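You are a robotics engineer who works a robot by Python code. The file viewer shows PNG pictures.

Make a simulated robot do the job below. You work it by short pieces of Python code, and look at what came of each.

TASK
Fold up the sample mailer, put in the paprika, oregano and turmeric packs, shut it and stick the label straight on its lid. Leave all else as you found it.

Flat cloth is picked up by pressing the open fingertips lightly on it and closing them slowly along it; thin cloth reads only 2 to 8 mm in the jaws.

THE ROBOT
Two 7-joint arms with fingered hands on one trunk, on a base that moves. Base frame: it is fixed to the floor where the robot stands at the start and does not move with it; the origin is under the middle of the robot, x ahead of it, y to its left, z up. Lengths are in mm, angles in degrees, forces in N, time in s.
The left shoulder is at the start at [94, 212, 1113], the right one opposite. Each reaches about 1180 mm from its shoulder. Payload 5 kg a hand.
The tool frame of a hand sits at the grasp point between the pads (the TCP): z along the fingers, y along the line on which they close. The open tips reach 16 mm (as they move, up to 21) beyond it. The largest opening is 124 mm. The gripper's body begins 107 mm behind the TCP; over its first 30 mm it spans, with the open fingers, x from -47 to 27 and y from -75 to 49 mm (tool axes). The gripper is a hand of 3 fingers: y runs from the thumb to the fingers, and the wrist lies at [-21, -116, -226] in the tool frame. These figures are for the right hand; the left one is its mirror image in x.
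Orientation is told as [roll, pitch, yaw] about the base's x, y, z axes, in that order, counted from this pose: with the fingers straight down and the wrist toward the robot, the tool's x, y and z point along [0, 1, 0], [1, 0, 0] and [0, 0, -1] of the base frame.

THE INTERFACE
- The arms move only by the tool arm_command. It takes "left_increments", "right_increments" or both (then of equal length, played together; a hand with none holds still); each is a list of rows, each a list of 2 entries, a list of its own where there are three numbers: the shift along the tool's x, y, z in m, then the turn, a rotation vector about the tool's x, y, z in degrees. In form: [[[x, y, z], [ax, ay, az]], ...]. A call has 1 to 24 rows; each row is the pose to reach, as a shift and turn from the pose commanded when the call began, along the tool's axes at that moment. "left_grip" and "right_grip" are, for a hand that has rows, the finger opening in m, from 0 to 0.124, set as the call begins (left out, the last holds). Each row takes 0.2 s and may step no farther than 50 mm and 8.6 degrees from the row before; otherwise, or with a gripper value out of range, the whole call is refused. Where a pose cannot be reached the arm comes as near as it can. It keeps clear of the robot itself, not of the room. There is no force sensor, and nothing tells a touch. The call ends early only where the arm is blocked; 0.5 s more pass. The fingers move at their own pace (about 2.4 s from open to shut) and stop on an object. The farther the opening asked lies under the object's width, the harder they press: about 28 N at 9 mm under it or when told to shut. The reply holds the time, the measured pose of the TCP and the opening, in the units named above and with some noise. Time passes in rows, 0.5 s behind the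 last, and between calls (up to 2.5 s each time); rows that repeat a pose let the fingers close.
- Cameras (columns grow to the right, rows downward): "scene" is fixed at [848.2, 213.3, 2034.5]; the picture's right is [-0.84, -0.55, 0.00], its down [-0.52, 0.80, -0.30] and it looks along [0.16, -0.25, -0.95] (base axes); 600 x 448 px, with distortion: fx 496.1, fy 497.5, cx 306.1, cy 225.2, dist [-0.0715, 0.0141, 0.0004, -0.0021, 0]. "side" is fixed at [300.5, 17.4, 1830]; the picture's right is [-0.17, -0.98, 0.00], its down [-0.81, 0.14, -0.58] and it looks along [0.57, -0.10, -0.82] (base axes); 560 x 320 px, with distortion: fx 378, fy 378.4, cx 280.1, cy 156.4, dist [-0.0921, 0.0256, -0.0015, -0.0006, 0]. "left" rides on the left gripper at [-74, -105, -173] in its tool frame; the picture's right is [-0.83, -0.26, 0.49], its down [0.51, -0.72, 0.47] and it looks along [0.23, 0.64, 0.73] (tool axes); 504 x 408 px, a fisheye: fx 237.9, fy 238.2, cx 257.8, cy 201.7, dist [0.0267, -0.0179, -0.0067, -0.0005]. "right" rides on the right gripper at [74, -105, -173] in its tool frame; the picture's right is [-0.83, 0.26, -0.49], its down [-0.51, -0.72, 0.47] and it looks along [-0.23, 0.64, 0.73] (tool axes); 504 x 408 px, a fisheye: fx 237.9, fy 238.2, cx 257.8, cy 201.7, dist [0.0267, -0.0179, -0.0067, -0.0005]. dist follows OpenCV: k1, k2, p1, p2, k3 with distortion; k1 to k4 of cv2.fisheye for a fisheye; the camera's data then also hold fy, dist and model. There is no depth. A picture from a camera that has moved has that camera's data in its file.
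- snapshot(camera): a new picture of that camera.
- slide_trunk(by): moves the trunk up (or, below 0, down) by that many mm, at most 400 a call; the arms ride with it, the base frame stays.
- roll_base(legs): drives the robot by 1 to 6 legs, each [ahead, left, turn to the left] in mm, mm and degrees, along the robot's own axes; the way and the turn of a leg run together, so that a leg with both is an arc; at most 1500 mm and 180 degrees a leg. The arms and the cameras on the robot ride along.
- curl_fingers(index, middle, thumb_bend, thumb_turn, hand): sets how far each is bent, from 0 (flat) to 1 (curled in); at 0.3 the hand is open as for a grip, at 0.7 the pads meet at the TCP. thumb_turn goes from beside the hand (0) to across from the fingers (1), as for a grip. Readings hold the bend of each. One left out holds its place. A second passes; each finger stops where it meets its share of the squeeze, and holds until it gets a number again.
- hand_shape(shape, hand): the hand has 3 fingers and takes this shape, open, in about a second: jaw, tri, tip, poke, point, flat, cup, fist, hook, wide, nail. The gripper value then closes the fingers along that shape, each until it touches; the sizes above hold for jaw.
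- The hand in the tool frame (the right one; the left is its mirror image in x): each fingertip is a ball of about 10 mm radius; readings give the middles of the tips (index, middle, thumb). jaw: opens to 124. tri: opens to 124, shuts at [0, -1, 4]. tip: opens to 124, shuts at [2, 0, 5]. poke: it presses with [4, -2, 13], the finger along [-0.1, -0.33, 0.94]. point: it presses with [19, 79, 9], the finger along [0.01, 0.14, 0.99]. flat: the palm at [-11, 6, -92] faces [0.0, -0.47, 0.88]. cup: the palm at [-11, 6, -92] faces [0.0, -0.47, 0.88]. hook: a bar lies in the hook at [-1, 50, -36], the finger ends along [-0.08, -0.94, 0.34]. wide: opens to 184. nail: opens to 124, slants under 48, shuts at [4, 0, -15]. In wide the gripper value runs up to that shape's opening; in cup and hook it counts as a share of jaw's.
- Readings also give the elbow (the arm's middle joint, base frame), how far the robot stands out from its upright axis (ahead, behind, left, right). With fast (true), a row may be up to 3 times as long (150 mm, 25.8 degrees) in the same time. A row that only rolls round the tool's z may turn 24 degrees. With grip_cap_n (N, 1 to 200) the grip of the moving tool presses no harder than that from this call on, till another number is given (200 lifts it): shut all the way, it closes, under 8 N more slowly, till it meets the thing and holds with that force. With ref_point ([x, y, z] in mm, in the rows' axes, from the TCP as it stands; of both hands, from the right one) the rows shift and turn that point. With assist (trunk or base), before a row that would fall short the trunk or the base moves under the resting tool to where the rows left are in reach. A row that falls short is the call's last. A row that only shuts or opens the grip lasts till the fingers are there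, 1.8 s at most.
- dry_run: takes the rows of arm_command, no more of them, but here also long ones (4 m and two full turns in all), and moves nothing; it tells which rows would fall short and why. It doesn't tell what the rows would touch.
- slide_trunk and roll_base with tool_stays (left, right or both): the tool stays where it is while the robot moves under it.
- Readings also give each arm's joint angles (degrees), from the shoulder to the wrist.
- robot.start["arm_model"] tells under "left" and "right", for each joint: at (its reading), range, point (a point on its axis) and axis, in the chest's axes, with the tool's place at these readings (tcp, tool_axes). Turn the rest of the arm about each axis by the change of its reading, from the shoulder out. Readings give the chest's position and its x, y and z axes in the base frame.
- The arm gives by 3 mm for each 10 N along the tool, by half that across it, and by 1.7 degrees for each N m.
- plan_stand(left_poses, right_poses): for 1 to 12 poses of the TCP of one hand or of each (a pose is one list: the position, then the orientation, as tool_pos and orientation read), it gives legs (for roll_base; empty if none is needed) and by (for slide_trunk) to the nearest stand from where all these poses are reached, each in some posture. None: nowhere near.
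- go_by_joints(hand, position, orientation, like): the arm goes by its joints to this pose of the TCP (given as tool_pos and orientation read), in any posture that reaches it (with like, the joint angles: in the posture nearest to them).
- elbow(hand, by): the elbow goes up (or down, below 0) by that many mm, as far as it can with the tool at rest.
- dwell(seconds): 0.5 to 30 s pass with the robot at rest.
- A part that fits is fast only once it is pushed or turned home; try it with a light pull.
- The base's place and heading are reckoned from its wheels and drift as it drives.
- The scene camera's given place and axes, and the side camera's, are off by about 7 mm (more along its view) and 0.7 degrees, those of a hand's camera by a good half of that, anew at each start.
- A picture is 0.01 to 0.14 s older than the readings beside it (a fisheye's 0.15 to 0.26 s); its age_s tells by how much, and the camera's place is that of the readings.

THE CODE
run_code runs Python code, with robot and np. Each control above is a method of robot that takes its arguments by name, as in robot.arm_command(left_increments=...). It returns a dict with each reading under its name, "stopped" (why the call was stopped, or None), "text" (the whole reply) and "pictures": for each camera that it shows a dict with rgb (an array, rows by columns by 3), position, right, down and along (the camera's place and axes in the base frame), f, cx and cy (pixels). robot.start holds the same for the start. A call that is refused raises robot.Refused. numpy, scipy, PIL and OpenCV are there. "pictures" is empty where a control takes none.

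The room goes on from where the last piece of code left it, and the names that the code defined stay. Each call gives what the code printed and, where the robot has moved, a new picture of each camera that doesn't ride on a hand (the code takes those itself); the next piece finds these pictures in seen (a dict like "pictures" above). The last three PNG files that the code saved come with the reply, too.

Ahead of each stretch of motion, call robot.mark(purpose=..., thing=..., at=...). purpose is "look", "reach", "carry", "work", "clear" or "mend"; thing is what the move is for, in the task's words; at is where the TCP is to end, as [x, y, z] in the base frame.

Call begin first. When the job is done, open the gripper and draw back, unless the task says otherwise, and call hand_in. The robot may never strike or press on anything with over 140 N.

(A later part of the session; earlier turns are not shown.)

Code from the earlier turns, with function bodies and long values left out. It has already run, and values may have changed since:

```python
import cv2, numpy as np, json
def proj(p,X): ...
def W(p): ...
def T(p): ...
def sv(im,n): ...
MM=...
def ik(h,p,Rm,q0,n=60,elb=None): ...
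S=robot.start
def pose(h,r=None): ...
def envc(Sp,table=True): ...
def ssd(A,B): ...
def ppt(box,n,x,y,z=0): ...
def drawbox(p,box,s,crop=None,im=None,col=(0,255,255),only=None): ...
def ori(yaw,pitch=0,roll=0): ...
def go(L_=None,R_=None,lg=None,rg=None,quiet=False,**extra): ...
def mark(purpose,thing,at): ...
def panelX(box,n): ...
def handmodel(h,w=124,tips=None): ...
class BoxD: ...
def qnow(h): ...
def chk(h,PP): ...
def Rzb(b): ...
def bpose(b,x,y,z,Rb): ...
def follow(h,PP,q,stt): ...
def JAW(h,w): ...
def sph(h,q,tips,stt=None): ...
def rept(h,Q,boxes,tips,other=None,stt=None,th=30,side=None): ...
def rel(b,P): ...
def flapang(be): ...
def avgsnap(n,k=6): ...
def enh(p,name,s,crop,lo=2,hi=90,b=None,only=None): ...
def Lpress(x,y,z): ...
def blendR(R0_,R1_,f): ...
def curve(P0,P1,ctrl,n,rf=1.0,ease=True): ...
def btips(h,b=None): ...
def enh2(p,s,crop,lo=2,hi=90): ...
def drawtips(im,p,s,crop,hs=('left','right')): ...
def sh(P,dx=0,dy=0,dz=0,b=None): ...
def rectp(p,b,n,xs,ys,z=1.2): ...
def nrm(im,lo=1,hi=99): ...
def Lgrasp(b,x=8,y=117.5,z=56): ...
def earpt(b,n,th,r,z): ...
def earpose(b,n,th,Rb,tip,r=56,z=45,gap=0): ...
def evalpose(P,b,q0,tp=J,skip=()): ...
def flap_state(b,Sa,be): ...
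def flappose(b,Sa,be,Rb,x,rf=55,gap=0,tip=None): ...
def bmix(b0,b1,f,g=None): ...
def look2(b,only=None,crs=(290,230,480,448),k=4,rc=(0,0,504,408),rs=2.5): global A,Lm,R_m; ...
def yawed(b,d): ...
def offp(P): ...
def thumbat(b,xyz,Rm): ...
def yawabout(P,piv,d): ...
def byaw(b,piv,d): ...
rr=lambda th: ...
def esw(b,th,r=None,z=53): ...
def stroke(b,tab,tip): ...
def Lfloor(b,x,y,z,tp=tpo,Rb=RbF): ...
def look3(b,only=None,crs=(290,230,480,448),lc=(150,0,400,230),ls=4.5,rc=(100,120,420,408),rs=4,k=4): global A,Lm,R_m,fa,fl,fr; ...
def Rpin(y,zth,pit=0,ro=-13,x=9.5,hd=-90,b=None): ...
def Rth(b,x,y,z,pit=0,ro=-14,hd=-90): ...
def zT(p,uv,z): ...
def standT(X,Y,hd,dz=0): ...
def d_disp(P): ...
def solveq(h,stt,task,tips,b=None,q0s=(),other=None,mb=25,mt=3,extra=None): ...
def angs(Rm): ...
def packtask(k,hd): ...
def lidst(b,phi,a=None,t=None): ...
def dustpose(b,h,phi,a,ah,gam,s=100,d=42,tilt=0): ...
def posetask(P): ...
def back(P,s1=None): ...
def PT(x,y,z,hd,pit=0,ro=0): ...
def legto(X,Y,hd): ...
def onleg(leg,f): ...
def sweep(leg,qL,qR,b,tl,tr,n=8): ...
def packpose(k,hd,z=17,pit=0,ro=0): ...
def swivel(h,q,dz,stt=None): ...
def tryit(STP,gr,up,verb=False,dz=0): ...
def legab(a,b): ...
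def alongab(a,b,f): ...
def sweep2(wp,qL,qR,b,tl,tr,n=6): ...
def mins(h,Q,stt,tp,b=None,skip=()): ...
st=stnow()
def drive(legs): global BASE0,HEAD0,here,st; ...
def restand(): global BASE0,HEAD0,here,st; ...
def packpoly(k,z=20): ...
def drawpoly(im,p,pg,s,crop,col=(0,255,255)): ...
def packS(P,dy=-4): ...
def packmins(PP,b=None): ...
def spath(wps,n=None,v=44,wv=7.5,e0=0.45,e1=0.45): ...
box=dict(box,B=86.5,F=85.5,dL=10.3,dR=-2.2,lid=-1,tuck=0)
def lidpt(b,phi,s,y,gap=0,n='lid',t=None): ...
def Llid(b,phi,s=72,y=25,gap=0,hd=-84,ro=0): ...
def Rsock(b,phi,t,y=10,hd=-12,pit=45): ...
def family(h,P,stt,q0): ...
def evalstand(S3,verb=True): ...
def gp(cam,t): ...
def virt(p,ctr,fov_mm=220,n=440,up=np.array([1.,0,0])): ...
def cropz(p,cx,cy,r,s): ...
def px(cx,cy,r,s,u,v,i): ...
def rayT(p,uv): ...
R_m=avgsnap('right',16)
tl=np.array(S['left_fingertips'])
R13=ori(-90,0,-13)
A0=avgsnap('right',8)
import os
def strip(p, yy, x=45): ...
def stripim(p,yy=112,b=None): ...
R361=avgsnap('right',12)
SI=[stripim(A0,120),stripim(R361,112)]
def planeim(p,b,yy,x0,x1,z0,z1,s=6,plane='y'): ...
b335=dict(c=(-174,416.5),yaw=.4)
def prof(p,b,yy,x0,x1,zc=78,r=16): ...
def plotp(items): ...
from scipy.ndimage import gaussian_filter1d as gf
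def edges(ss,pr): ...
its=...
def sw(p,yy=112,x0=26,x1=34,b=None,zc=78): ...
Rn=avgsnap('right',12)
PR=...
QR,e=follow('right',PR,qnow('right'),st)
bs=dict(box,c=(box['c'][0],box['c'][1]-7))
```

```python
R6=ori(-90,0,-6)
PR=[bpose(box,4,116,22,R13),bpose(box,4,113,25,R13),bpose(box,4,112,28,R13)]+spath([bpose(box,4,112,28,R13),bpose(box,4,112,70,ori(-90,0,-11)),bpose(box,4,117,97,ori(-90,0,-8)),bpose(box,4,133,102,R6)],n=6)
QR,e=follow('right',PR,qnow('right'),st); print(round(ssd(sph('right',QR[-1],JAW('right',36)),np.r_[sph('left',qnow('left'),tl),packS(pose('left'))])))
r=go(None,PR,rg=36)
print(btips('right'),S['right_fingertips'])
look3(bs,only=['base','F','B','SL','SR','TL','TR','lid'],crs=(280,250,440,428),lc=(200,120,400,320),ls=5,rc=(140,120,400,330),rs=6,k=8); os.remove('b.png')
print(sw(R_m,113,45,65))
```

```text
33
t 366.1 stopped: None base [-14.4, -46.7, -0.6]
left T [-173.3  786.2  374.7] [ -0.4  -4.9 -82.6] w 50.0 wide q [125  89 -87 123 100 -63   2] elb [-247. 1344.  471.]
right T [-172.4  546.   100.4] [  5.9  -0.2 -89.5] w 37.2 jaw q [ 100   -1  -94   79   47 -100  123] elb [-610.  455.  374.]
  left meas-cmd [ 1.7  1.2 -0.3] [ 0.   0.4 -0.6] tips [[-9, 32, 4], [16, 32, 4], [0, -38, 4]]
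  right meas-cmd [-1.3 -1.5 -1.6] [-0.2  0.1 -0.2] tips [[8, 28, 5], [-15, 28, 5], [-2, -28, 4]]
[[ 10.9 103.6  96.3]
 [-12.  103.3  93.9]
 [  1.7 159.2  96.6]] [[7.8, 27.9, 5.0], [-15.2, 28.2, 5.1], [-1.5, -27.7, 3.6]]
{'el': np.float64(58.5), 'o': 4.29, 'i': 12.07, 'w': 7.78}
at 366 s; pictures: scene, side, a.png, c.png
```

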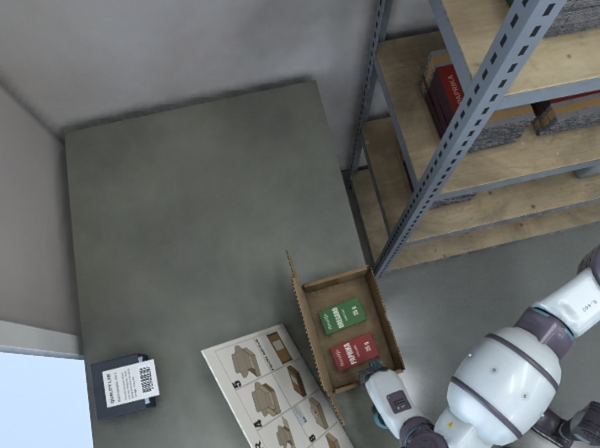

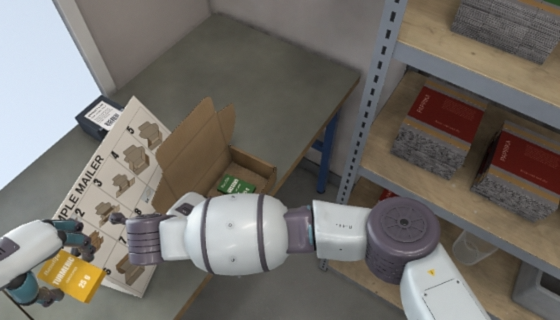

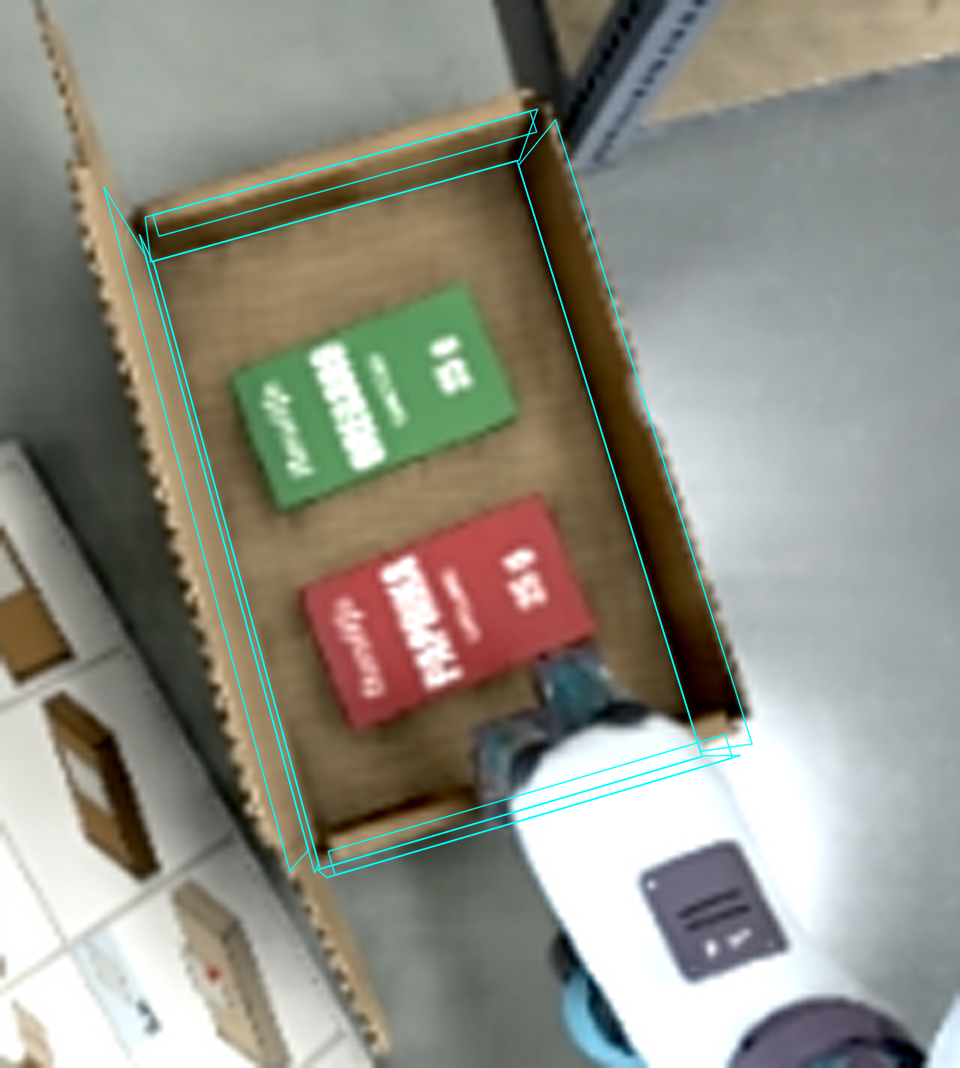

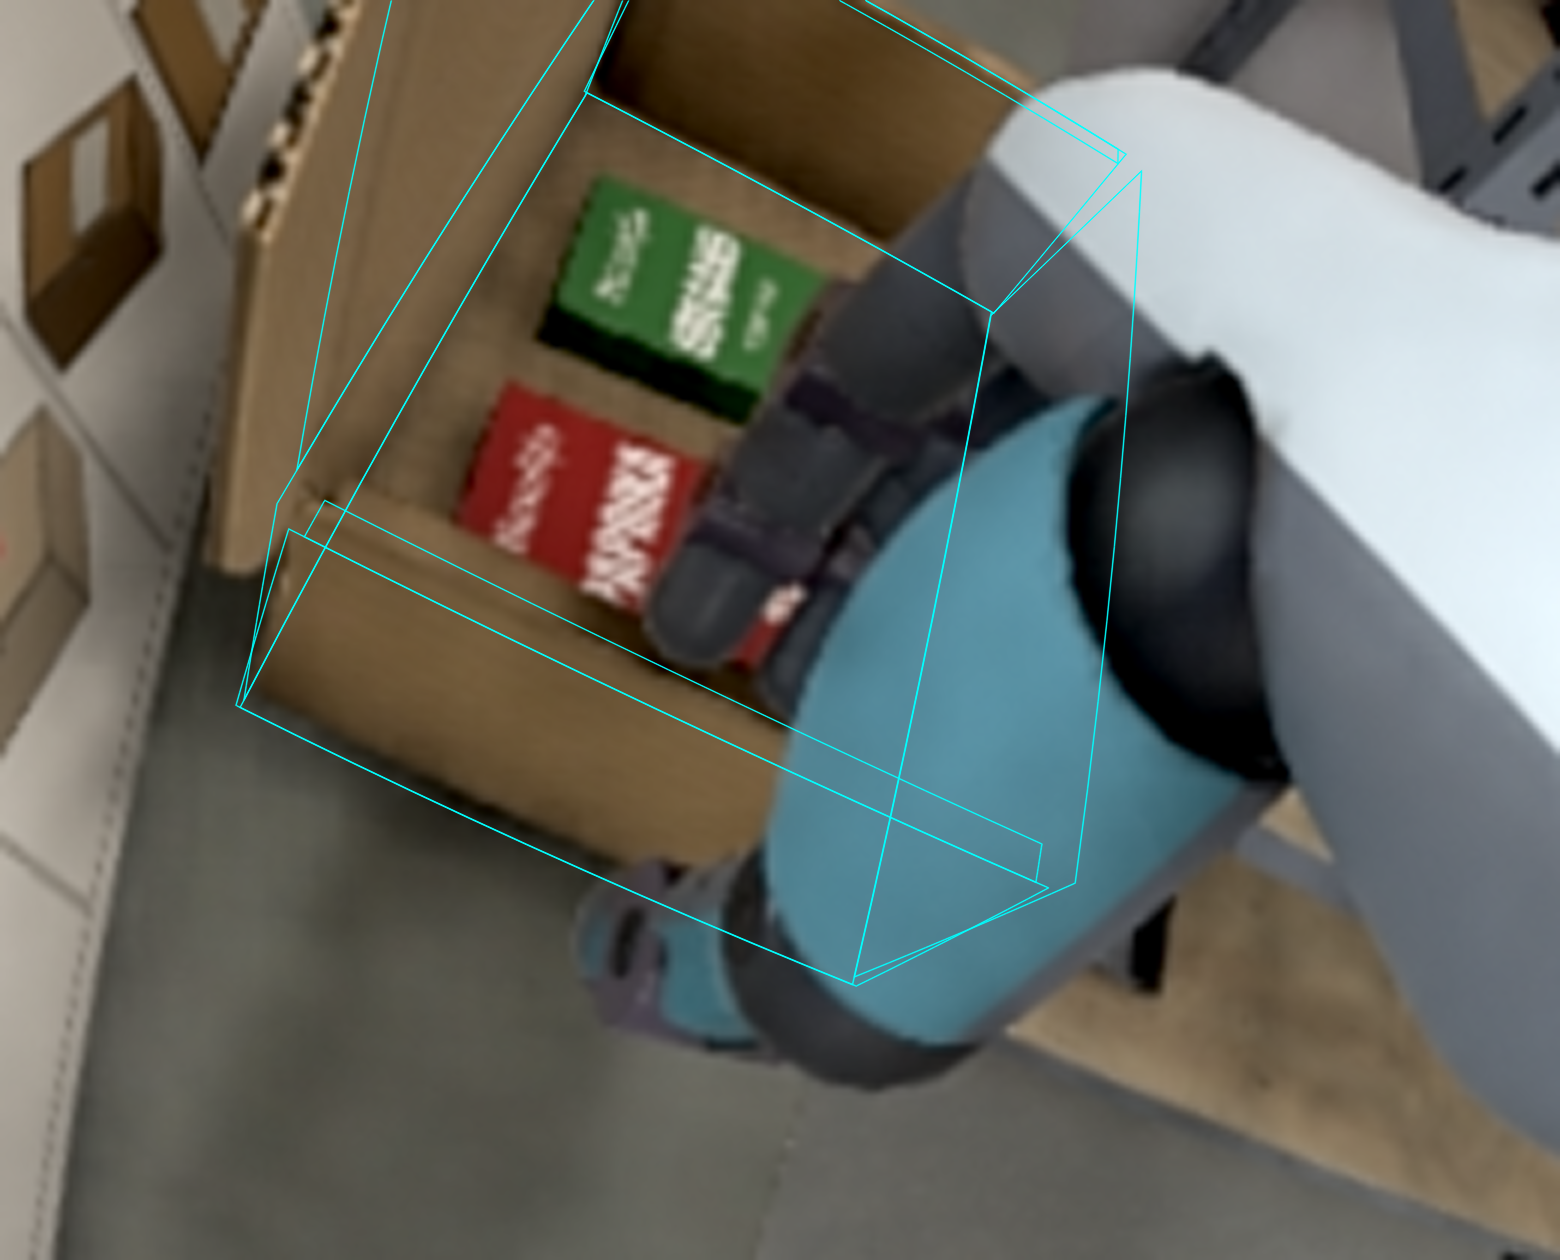

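```python
PR=[bpose(box,4,133,z,R6) for z in (98,94,90,86,83,82)]
mark('mend','top strip of the near wall',PR[-1][0])
r=go(None,PR)
print(btips('right'),S['right_fingertips'])
look3(None,crs=(280,250,440,428),lc=(200,120,400,320),ls=5,rc=(160,160,320,300),rs=8,k=10); os.remove('b.png')
print(sw(R_m,108,45,65),sw(R_m,108,26,36))
```

```text
t 367.8 stopped: None base [-14.4, -46.7, -0.6]
left T [-175.6  786.5  373.8] [ -0.4  -4.9 -82.6] w 50.0 wide q [125  89 -87 123  99 -63   2] elb [-247. 1344.  471.]
right T [-173.   545.9   93.5] [  6.2  -1.5 -89.6] w 35.8 jaw q [ 100   -2  -95   78   45 -100  123] elb [-602.  459.  367.]
  left meas-cmd [-0.6  1.5 -1.2] [ 0.   0.4 -0.6] tips [[-9, 32, 4], [16, 32, 4], [0, -38, 4]]
  right meas-cmd [-1.8 -1.6 11.5] [-1.5 -0.2 -0.3] tips [[9, 28, 5], [-16, 26, 4], [1, -28, 3]]
[[ 11.3 103.7  90.4]
 [-13.2 105.5  88.9]
 [  3.3 158.8  90.2]] [[8.8, 27.6, 4.8], [-15.7, 25.8, 3.6], [0.7, -27.5, 2.7]]
{'el': np.float64(55.5), 'o': 0.0, 'i': 7.63, 'w': 7.62} {'el': np.float64(55.5), 'o': 2.92, 'i': 12.5, 'w': 9.58}
at 368 s; pictures: scene, side, a.png, c.png
```

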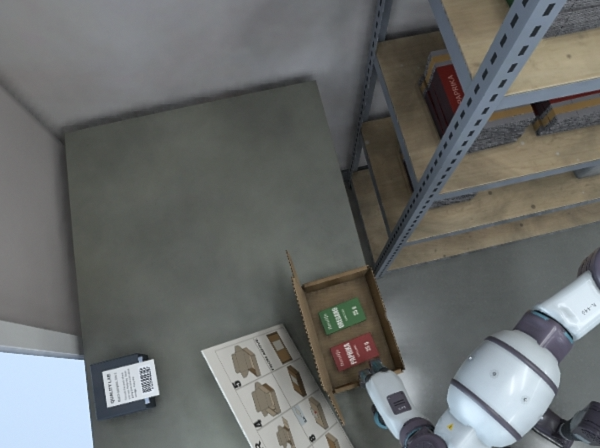

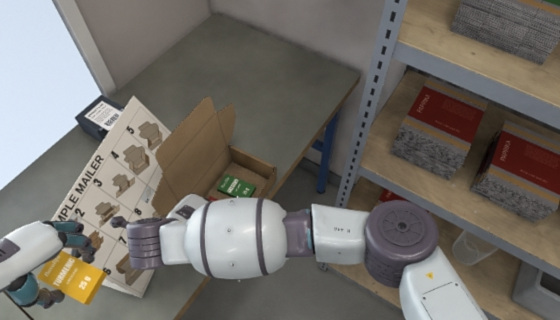

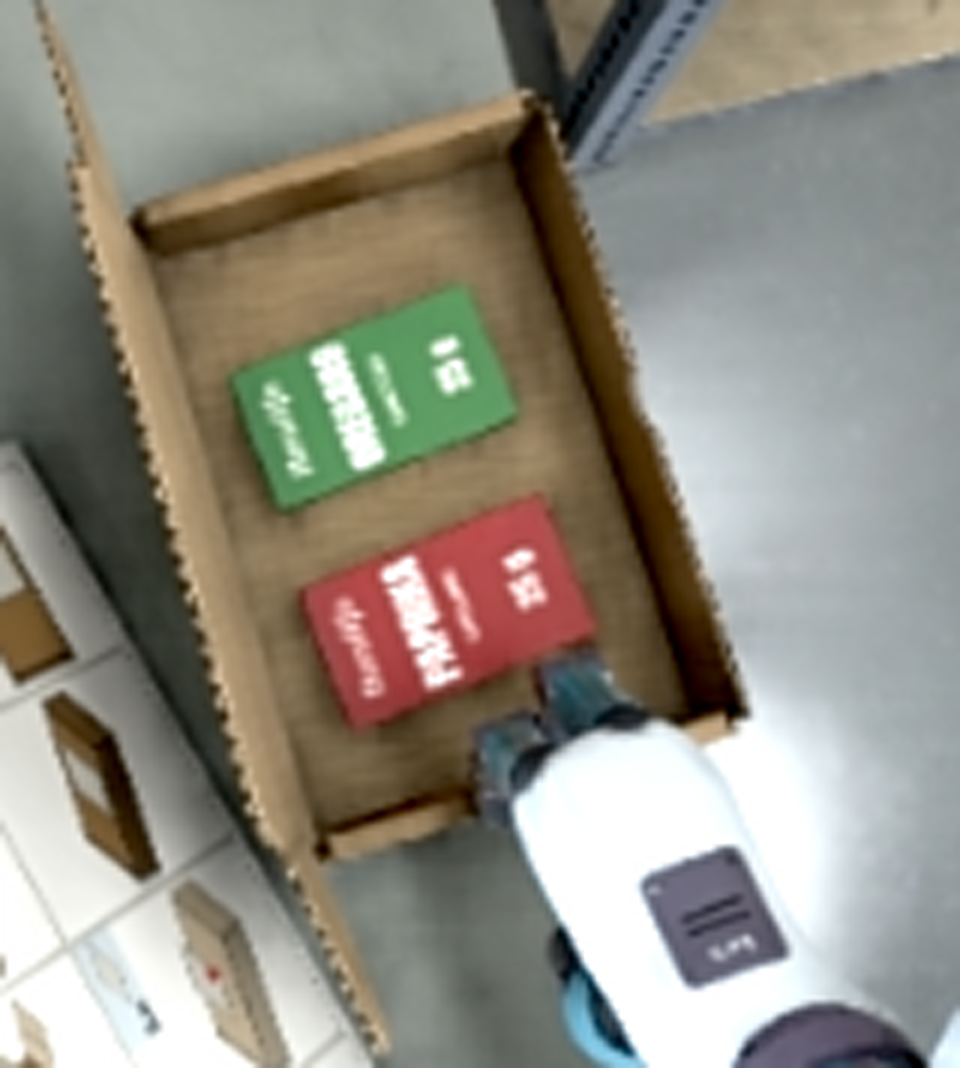

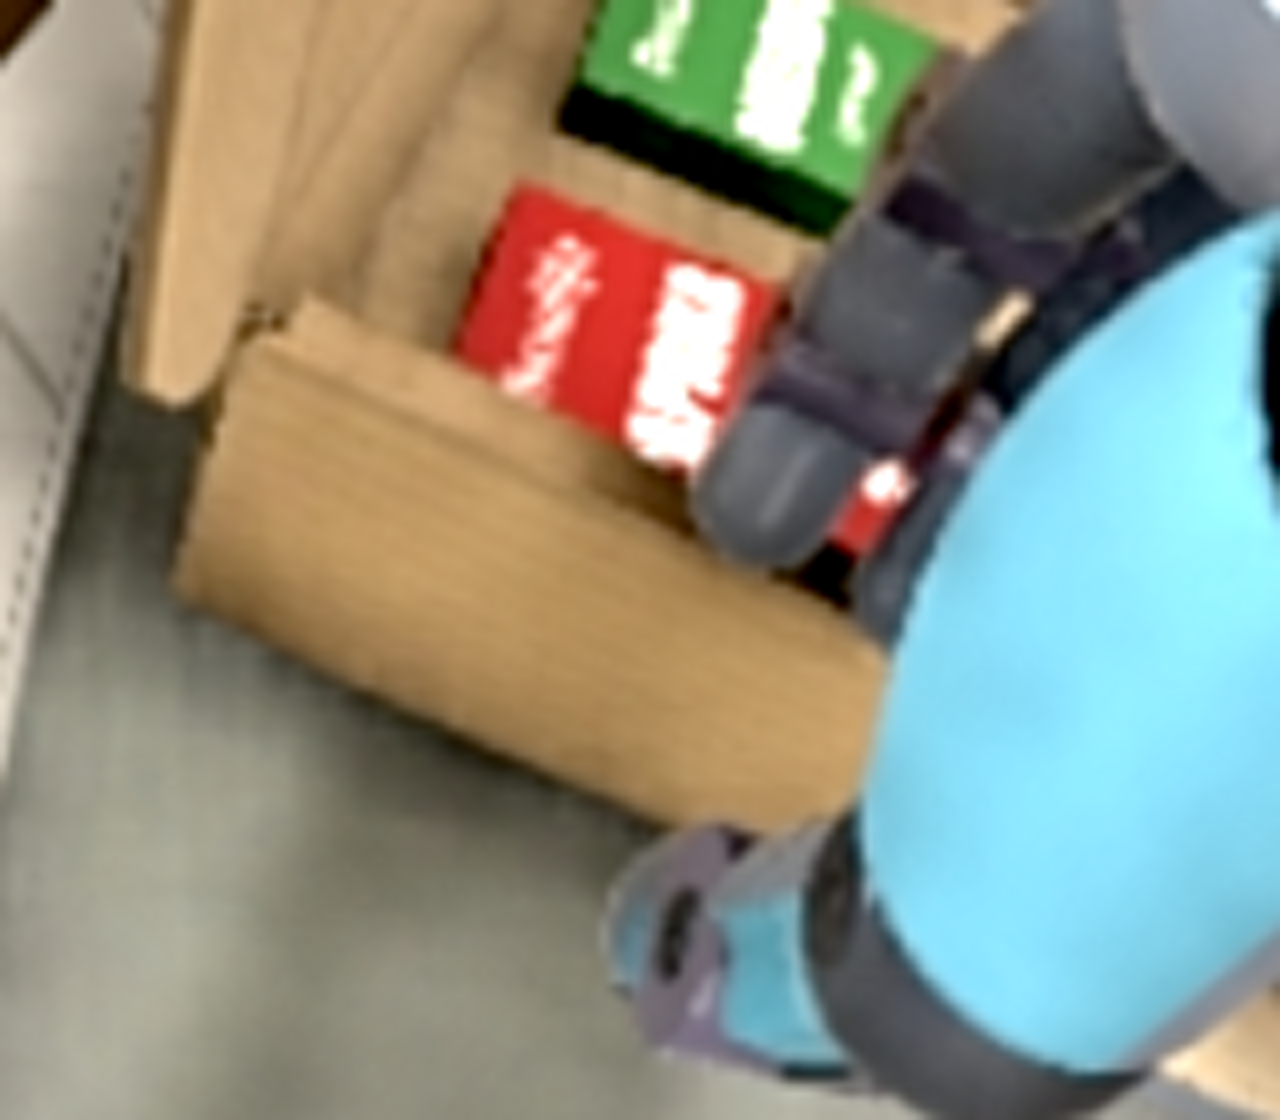

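```python
def profz(p,b,z,x0,x1,y0,y1):
    ys=np.arange(y0,y1,.1); xs=np.arange(x0,x1,.5)
    Pl=np.stack(np.broadcast_arrays(xs[None,:],ys[:,None],float(z)),-1)
    P=np.array([*b['c'],0])+Pl@Rzb(b).T; uv=proj(p,W(P.reshape(-1,3))).reshape(*Pl.shape[:2],2).astype(np.float32)
    return ys,cv2.remap(np.array(p['rgb'],np.float32),uv[...,0],uv[...,1],cv2.INTER_CUBIC).mean(1)
A=avgsnap('scene',20); b2=dict(box,c=(-172,400.5),yaw=1.0)
print(rel(b2,(np.ravel(T(np.array(A['position']))),np.eye(3)))[0].round())
its=[]
for nm,p,b in [('now',A,b2),('350',gp('scene',350.7),b335),('335',gp('scene',335.1),b335),('319',gp('scene',319.6),b335)]:
    ys,pr=profz(p,b,3,35,62,100,132); its.append((nm+' L(116)',ys-116,pr,0)); e1=edges(ys,pr)
    ys,pr=profz(p,b,3,35,62,-136,-104); its.append((nm+' R(-120)',ys+120,pr,0)); e2=edges(ys,pr)
    print(nm,[(float(a),round(float(c),1)) for a,c in e1],[(float(a),round(float(c),1)) for a,c in e2])
sv(plotp(its[:6]),'a.png')
```

```text
[ 113.   84. 1181.]
now [(112.2, -9.8), (116.5, 15.4), (125.8, -6.3)] [(-134.4, 3.1), (-127.0, -10.9), (-116.5, -1.8), (-111.8, 6.9)]
350 [(111.0, -8.3), (117.4, 15.2), (125.6, -3.2)] [(-134.1, 2.4), (-126.3, -3.0), (-121.2, -0.8), (-113.7, -3.1), (-109.4, 2.5), (-104.8, 1.3)]
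335 [(106.2, -1.8), (117.6, 10.2), (127.2, -3.0)] [(-134.6, 4.4), (-126.2, -11.0), (-116.5, -1.7), (-111.8, 5.7)]
319 [(111.8, -10.4), (117.3, 17.3), (125.7, -3.2)] [(-135.0, 5.5), (-126.3, -5.2), (-121.0, -1.3), (-115.4, -1.9), (-110.3, 2.6), (-104.7, 0.9)]
at 368 s; pictures: a.png
```

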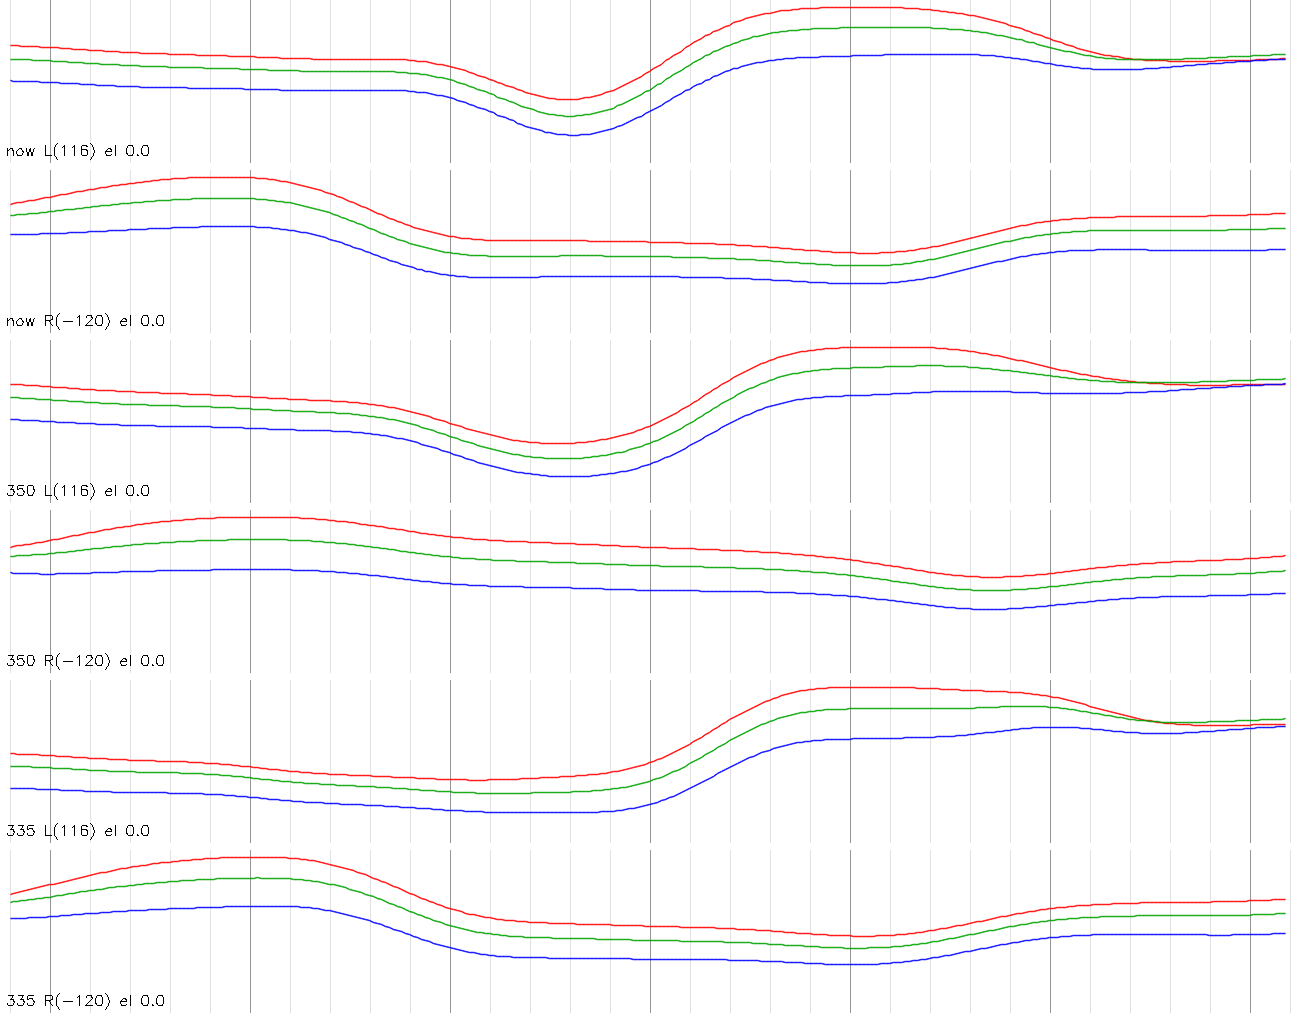

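```python
box.update(c=(-172.3,400.7),yaw=1.2,SL=90)
look3(box,only=['base','F','B','SL','SR','lid','dL','dR','tuck'],crs=(270,225,440,428),lc=(200,80,400,280),ls=5,rc=(100,0,400,300),rs=4,k=8)
for cam_ in ['side']:
    p=avgsnap('side',10); im=enh2(p,6,(130,80,300,240),2,92); drawbox(p,box,6,(130,80,300,240),im=im,only=['F','SR','lid','dL','dR','tuck']); os.remove('b.png'); sv(im,'b.png')
for n in ['C1','QC','DP','dp0','wL','wR']: print(n,n in globals())
```

```text
C1 True
QC False
DP False
dp0 False
wL True
wR True
at 368 s; pictures: a.png, c.png, b.png
```

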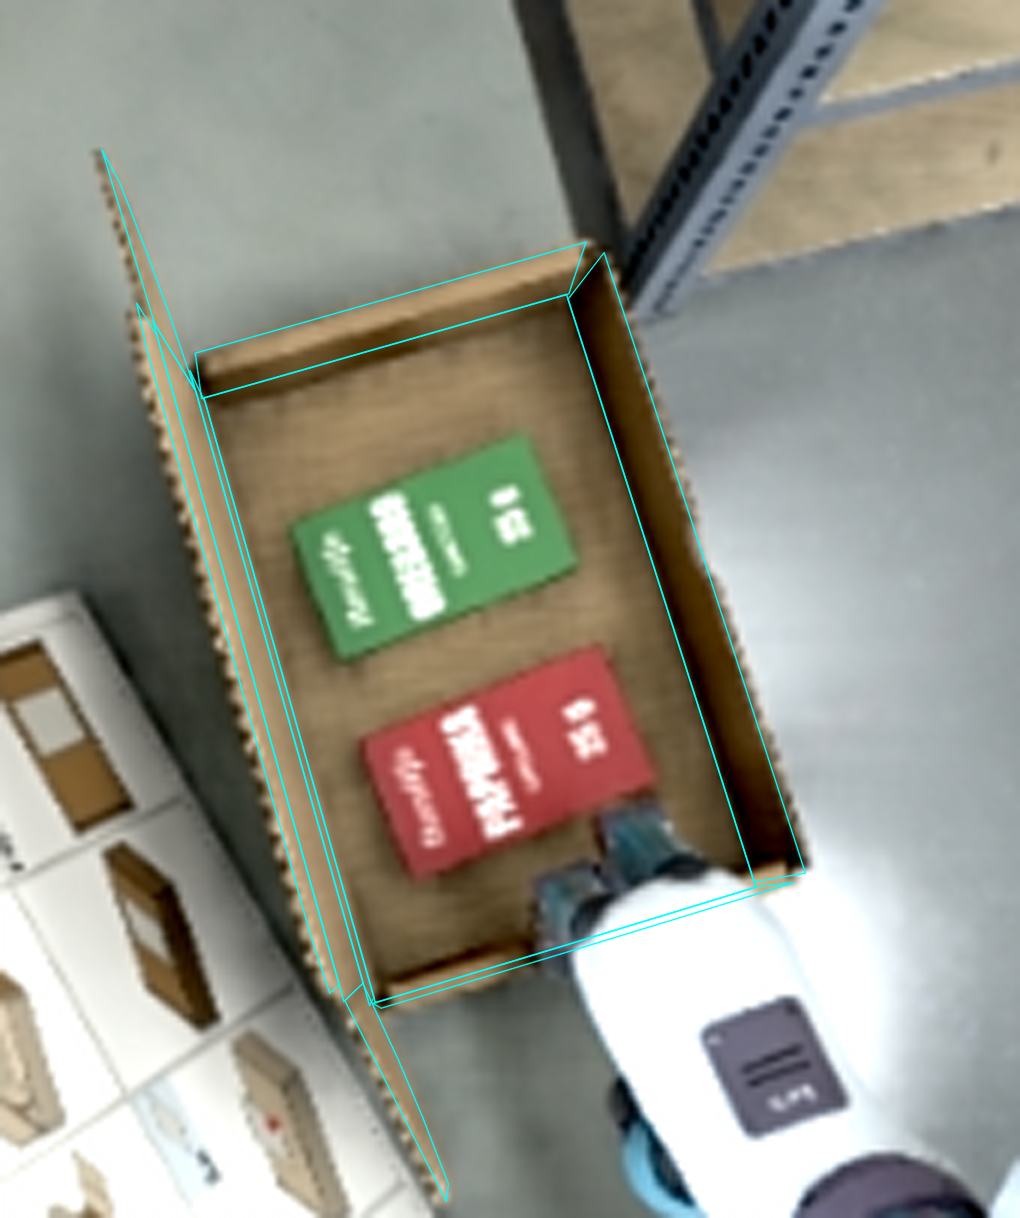

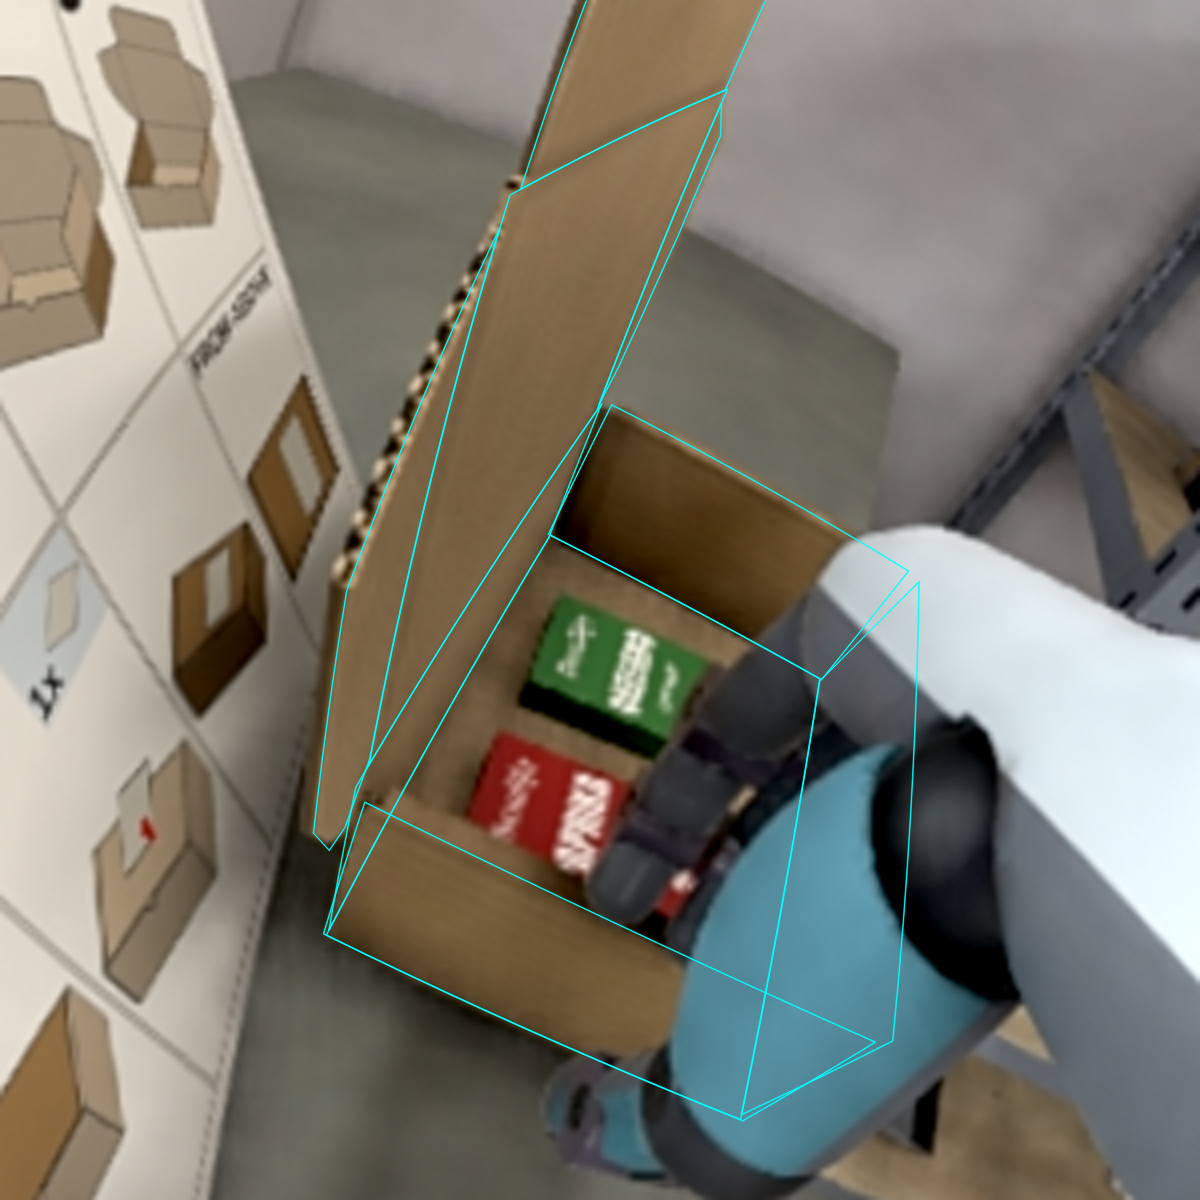

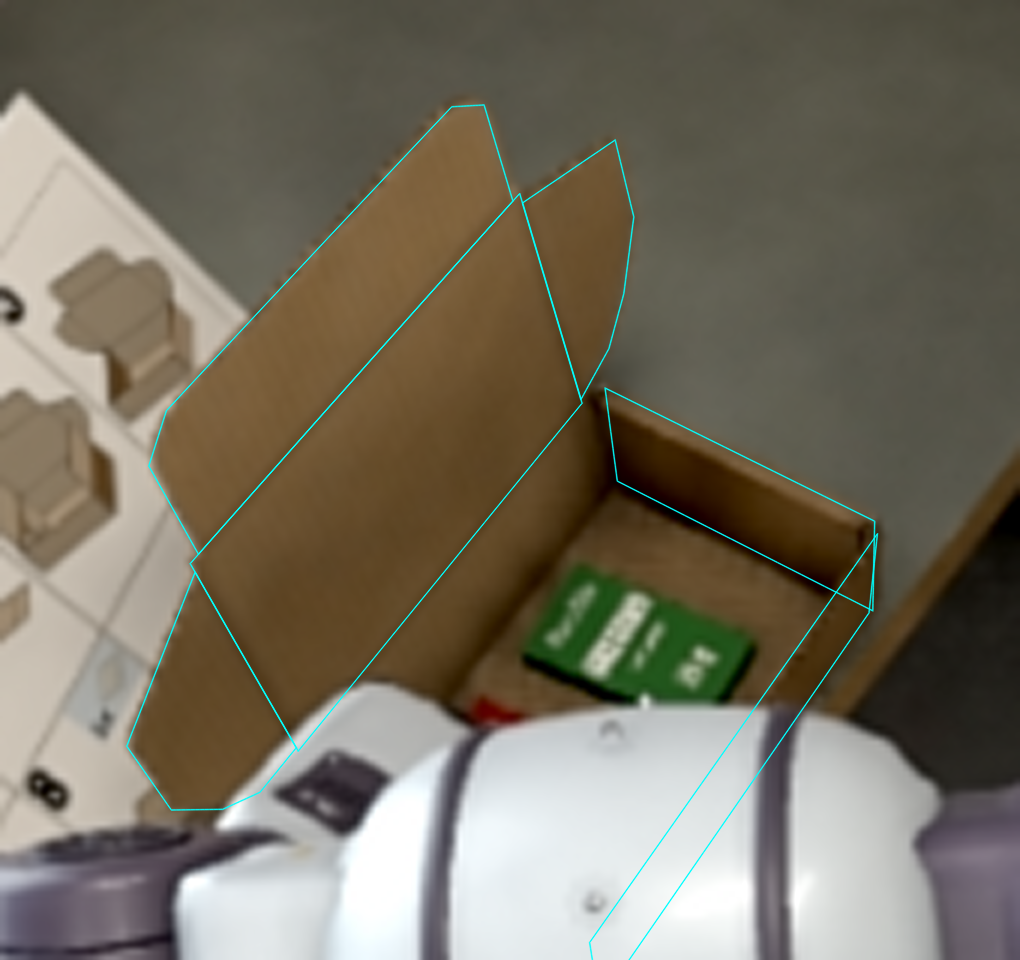

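```python
def feas(h,P,q0,b,w=20,side=None,other=None):
    q,e=ik(h,st[1].T@(P[0]-st[0]),st[1].T@P[1],q0,n=200)
    Sp=sph(h,q,JAW(h,w)); bd=BoxD(b); D=bd.d(Sp,side); ec=envc(Sp)
    s=' '.join(f'{n}:{D[j].min():.0f}#{D[j].argmin()}' for j,n in enumerate(bd.n) if D[j].min()<22)
    return q,f"e{e:.1f} p{rel(box,P)[0].round().astype(int).tolist()} ang{np.round(angs(P[1])).astype(int).tolist()} q{q.round().astype(int).tolist()} sh{ec['shelf']:.0f} bd{ec['board']:.0f} | {s}"
qr=qnow('right'); ql=qnow('left')
print('right')
q=qr
for phi,a,ah,g in [(94,90,90,20),(94,45,45,20),(94,20,20,20),(94,-2,-2,20)]:
    P,bb=dustpose(box,'right',phi,a,ah,g); q,s=feas('right',P,q,bb); print(phi,a,ah,g,s)
q=qr
for phi,a,ah,g in [(80,93,93,20),(65,93,93,20),(52,93,93,20),(42,93,93,20),(52,93,93,5),(42,93,93,0)]:
    P,bb=dustpose(box,'right',phi,a,ah,g); q,s=feas('right',P,q,bb); print(phi,a,ah,g,s)
print('left')
q=ql
for phi,a,ah,g in [(94,90,90,20),(94,65,65,20),(94,45,45,20),(94,10,45,20),(94,25,25,20),(94,10,10,20)]:
    P,bb=dustpose(box,'left',phi,a,ah,g); q,s=feas('left',P,q,bb); print(phi,a,ah,g,s)
q=ql
for phi,a,ah,g in [(80,93,93,20),(65,93,93,20),(52,93,93,20),(42,93,93,20),(52,93,93,5),(42,93,93,0)]:
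    P,bb=dustpose(box,'left',phi,a,ah,g); q,s=feas('left',P,q,bb); print(phi,a,ah,g,s)
print(MM['left']['rng'].tolist()); print(np.round(handmodel('left',tips=JAW('left',20))).astype(int).tolist())
```

```text
right
94 90 90 20 e0.2 p[45, -110, 185] ang[-89, 0, -16] q[105, 7, -89, 60, 47, -78, 104] sh136 bd171 | dR:9#13
94 45 45 20 e0.0 p[57, -141, 184] ang[-45, -3, -17] q[103, 10, -83, 48, 74, -53, 42] sh67 bd170 | dR:9#13
94 20 20 20 e10.6 p[73, -151, 183] ang[-20, -4, -19] q[105, -8, -70, 4, 97, -60, -19] sh80 bd159 | lid:21#13 dR:0#13
94 -2 -2 20 e79.3 p[90, -153, 182] ang[2, -4, -20] q[105, -8, -73, 4, 109, -70, -40] sh76 bd147 | lid:-15#10 tuck:-10#9 dR:-15#16
80 93 93 20 e0.1 p[20, -108, 174] ang[-92, -1, -30] q[102, 16, -89, 75, 38, -72, 121] sh95 bd184 | dR:9#13
65 93 93 20 e0.0 p[-2, -108, 155] ang[-93, -2, -45] q[96, 23, -89, 85, 25, -64, 137] sh71 bd194 | dR:9#13
52 93 93 20 e0.3 p[-17, -108, 134] ang[-94, -3, -58] q[89, 27, -87, 89, 9, -56, 151] sh69 bd196 | dR:9#13
42 93 93 20 e0.1 p[-25, -108, 116] ang[-96, -6, -68] q[83, 29, -84, 89, -6, -51, 163] sh80 bd194 | eFR:13#19 SR:11#19 TR:11#19 IR:13#19 dR:9#13
52 93 93 5 e0.1 p[-17, -108, 135] ang[-93, -3, -43] q[97, 24, -92, 86, 27, -63, 137] sh67 bd196 | dR:9#13
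42 93 93 0 e0.0 p[-25, -108, 117] ang[-93, -3, -48] q[94, 26, -91, 87, 20, -59, 143] sh65 bd194 | tuck:16#3 eFR:15#19 SR:13#19 TR:13#19 IR:15#19 dR:9#13
left
94 90 90 20 e0.0 p[45, 110, 185] ang[-89, 0, -16] q[113, 54, -99, 102, 66, -49, 13] sh389 bd122 | lid:16#19 dL:9#13
94 65 65 20 e0.0 p[49, 128, 185] ang[-113, 2, -16] q[112, 58, -99, 98, 94, -41, -32] sh408 bd111 | lid:22#19 dL:9#13
94 45 45 20 e0.2 p[57, 141, 184] ang[-133, 3, -17] q[107, 58, -93, 91, 116, -50, -68] sh427 bd97 | dL:9#13
94 10 45 20 e0.0 p[80, 152, 183] ang[-133, 3, -17] q[107, 58, -92, 89, 118, -51, -71] sh451 bd75 | lid:9#19 dL:-3#19
94 25 25 20 e0.0 p[70, 149, 184] ang[-153, 4, -18] q[104, 54, -88, 81, 127, -65, -94] sh445 bd78 | dL:9#13
94 10 10 20 e0.3 p[80, 153, 183] ang[-167, 4, -19] q[103, 50, -87, 72, 131, -78, -110] sh461 bd46 | dL:9#13
80 93 93 20 e0.0 p[20, 108, 174] ang[-86, 1, -30] q[111, 51, -101, 111, 42, -59, 29] sh357 bd139 | lid:15#19 dL:9#13
65 93 93 20 e0.0 p[-2, 108, 155] ang[-85, 2, -45] q[108, 47, -105, 116, 23, -70, 36] sh331 bd151 | lid:15#19 dL:9#13
52 93 93 20 e0.2 p[-17, 108, 134] ang[-83, 3, -58] q[105, 43, -109, 117, 8, -80, 38] sh316 bd153 | lid:15#19 dL:9#13
42 93 93 20 e0.1 p[-25, 108, 116] ang[-81, 6, -68] q[103, 39, -114, 116, -2, -87, 38] sh309 bd151 | lid:15#19 dL:9#13
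52 93 93 5 e0.0 p[-17, 108, 135] ang[-85, 3, -43] q[107, 47, -105, 116, 22, -69, 38] sh326 bd153 | lid:11#16 tuck:12#16 dL:9#13
42 93 93 0 e0.0 p[-25, 108, 117] ang[-84, 3, -48] q[105, 45, -107, 117, 15, -73, 40] sh319 bd150 | lid:8#16 tuck:3#4 dL:9#13
[[-66.0, 170.0], [-23.0, 147.0], [-147.0, 147.0], [2.0, 144.0], [-164.0, 164.0], [-115.0, 115.0], [-172.0, 172.0]]
[[21, -116, -226, 66], [21, -83, -182, 40], [14, -56, -155, 36], [9, -20, -130, 35], [5, 15, -110, 32], [4, 35, -98, 27], [-78, -111, -184, 22], [-42, -98, -186, 14], [-13, 44, -70, 14], [-12, 47, -51, 14], [-11, 49, -35, 14], [-10, 39, -21, 12], [-9, 29, -8, 11], [-8, 20, 5, 10], [18, 44, -70, 14], [17, 47, -51, 14], [17, 49, -35, 14], [17, 39, -21, 12], [16, 29, -8, 11], [16, 20, 5, 10], [-2, -31, -105, 20], [-2, -34, -84, 21], [-1, -38, -63, 18], [-1, -41, -42, 13], [-1, -34, -27, 12], [0, -28, -14, 13], [0, -21, 3, 10], [38, -68, -168, 18]]
at 368 s; pictures: none, as the robot has not moved
```

```python
def dgrip(b,h,phi,a,ah,gam,w=None,dmax=56,s=98,up=0):
    """pose whose tips straddle the dust flap evenly; w None: just touching. returns pose,w,gap"""
    n='dL' if h=='left' else 'dR'; sg=1 if h=='left' else -1
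    (_,Rm),_=dustpose(b,h,phi,a,ah,gam); bb=lidst(b,phi,a); Rf,tf=panelX(bb,n); es,ed,nin=Rf[:,0],sg*Rf[:,1],Rf[:,2]
    def geo(w):
        t=JAW(h,w)@Rm.T; u=t@nin; ins=[0,1] if h=='left' else [2]; out=[2] if h=='left' else [0,1]
        return t,u[ins].min(),u[out].max()
    if w is None:
        ws=np.arange(0,80,.25); w=ws[np.argmax([geo(x)[1]-geo(x)[2]>=21.5 for x in ws])]
    t,ui,uo=geo(w); o=ppt(bb,n,154,sg*110,0)
    p=o+es*(s+up-t[2]@es)+ed*(dmax-(t@ed).max())+nin*(-(ui+uo)/2)
    return (p,Rm),w,round((ui-uo-21.5)/2,1),((t+p-o)@np.c_[es,ed,nin]).round().astype(int).tolist()
phi0=94.5
q=qr
for a,ah,g,w,dm,up in [(-2,40,20,56,66,62),(-2,40,20,56,66,30),(-2,40,20,56,66,0),(-2,40,20,None,58,0),(20,40,20,None,57,0),(40,40,20,None,56,0),(-2,35,10,56,66,0),(-2,35,10,None,58,0),(35,35,10,None,56,0),(-2,30,0,None,58,0),(-2,30,0,56,66,0)]:
    P,w_,gap,tp=dgrip(box,'right',phi0,a,ah,g,w,dm,up=up); q,s=feas('right',P,q,lidst(box,phi0,a),w_); print(a,ah,g,w_,gap,tp,s)
q=ql
for a,ah,g,w,dm,up in [(10,35,20,44,60,62),(10,35,20,44,60,30),(10,35,20,44,60,0),(10,35,20,None,56,0),(35,35,20,None,56,0)]:
    P,w_,gap,tp=dgrip(box,'left',phi0,a,ah,g,w,dm,up=up); q,s=feas('left',P,q,lidst(box,phi0,a),w_); print(a,ah,g,w_,gap,tp,s)
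```

```text
-2 40 20 56 12.9 [[161, 49, -39], [153, 66, -24], [160, 4, 24]] e0.2 p[99, -141, 241] ang[-40, -4, -17] q[107, 0, -80, 29, 83, -56, 24] sh94 bd165 | lid:16#26 tuck:15#26 dR:19#26
-2 40 20 56 12.9 [[129, 49, -39], [121, 66, -24], [128, 4, 24]] e0.0 p[96, -141, 209] ang[-40, -4, -17] q[105, 0, -80, 30, 82, -54, 25] sh92 bd153 | lid:13#26 tuck:19#25 dR:13#26
-2 40 20 56 12.9 [[99, 49, -39], [91, 66, -24], [98, 4, 24]] e0.0 p[94, -141, 179] ang[-40, -4, -17] q[104, 0, -81, 30, 82, -52, 24] sh91 bd142 | lid:13#26 dR:13#19
-2 40 20 21.25 0.1 [[99, 41, -26], [91, 58, -11], [98, 19, 11]] e0.1 p[94, -144, 179] ang[-40, -4, -17] q[104, 0, -80, 28, 82, -52, 23] sh90 bd145 | lid:11#26 dR:-0#19
20 40 20 7.25 0.0 [[99, 36, -18], [91, 57, -11], [98, 34, 11]] e0.0 p[77, -148, 180] ang[-40, -4, -17] q[103, 4, -81, 35, 81, -52, 27] sh72 bd159 | dR:-0#19
40 40 20 0.75 0.1 [[99, 33, -11], [91, 56, -11], [98, 42, 11]] e0.0 p[62, -143, 181] ang[-40, -4, -17] q[103, 8, -83, 43, 79, -53, 31] sh63 bd167 | dR:0#19
-2 35 10 56 15.2 [[97, 46, -40], [93, 66, -26], [98, 8, 26]] e0.1 p[94, -141, 179] ang[-34, -4, -7] q[105, -4, -83, 23, 80, -55, 16] sh121 bd139 | lid:16#26 tuck:20#21 dR:15#19
-2 35 10 17.75 0.0 [[97, 39, -25], [93, 58, -11], [98, 22, 11]] e0.2 p[95, -145, 179] ang[-34, -4, -7] q[105, -5, -83, 21, 81, -54, 14] sh122 bd143 | lid:13#25 tuck:21#21 dR:-0#19
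35 35 10 0.75 0.1 [[97, 32, -11], [93, 56, -11], [98, 41, 11]] e0.0 p[66, -144, 181] ang[-34, -4, -7] q[105, 4, -85, 38, 78, -55, 23] sh88 bd164 | dR:0#19
-2 30 0 14.5 0.0 [[96, 37, -23], [96, 58, -11], [98, 26, 11]] e0.3 p[95, -145, 179] ang[-29, -4, 2] q[107, -10, -86, 16, 79, -55, 6] sh151 bd143 | lid:14#25 tuck:10#21 dR:-0#19
-2 30 0 56 17.5 [[96, 45, -41], [96, 66, -28], [98, 12, 28]] e0.2 p[94, -142, 179] ang[-29, -4, 2] q[106, -9, -86, 18, 78, -55, 8] sh149 bd137 | lid:19#22 tuck:8#20 dR:17#26
10 35 20 44 15.2 [[155, 39, 35], [164, 18, 26], [160, 60, -26]] e0.0 p[81, 156, 242] ang[-143, 4, -17] q[110, 57, -90, 85, 125, -62, -82] sh448 bd91 | 
10 35 20 44 15.2 [[123, 39, 35], [132, 18, 26], [128, 60, -26]] e0.0 p[79, 156, 210] ang[-143, 4, -17] q[108, 57, -91, 85, 125, -60, -83] sh446 bd77 | lid:21#19 dL:15#19
10 35 20 44 15.2 [[93, 39, 35], [102, 18, 26], [98, 60, -26]] e0.0 p[77, 156, 180] ang[-143, 4, -17] q[106, 57, -91, 85, 125, -58, -85] sh445 bd65 | lid:21#19 dL:15#25
10 35 20 10.25 0.1 [[93, 49, 20], [102, 29, 11], [98, 56, -11]] e0.0 p[76, 159, 180] ang[-143, 4, -17] q[106, 57, -91, 86, 125, -57, -85] sh457 bd77 | lid:20#19 dL:-0#26
35 35 20 0.75 0.1 [[93, 56, 11], [102, 33, 11], [98, 49, -11]] e0.0 p[60, 151, 182] ang[-143, 4, -17] q[106, 57, -92, 87, 124, -56, -83] sh444 bd88 | dL:0#13
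at 368 s; pictures: none, as the robot has not moved
```

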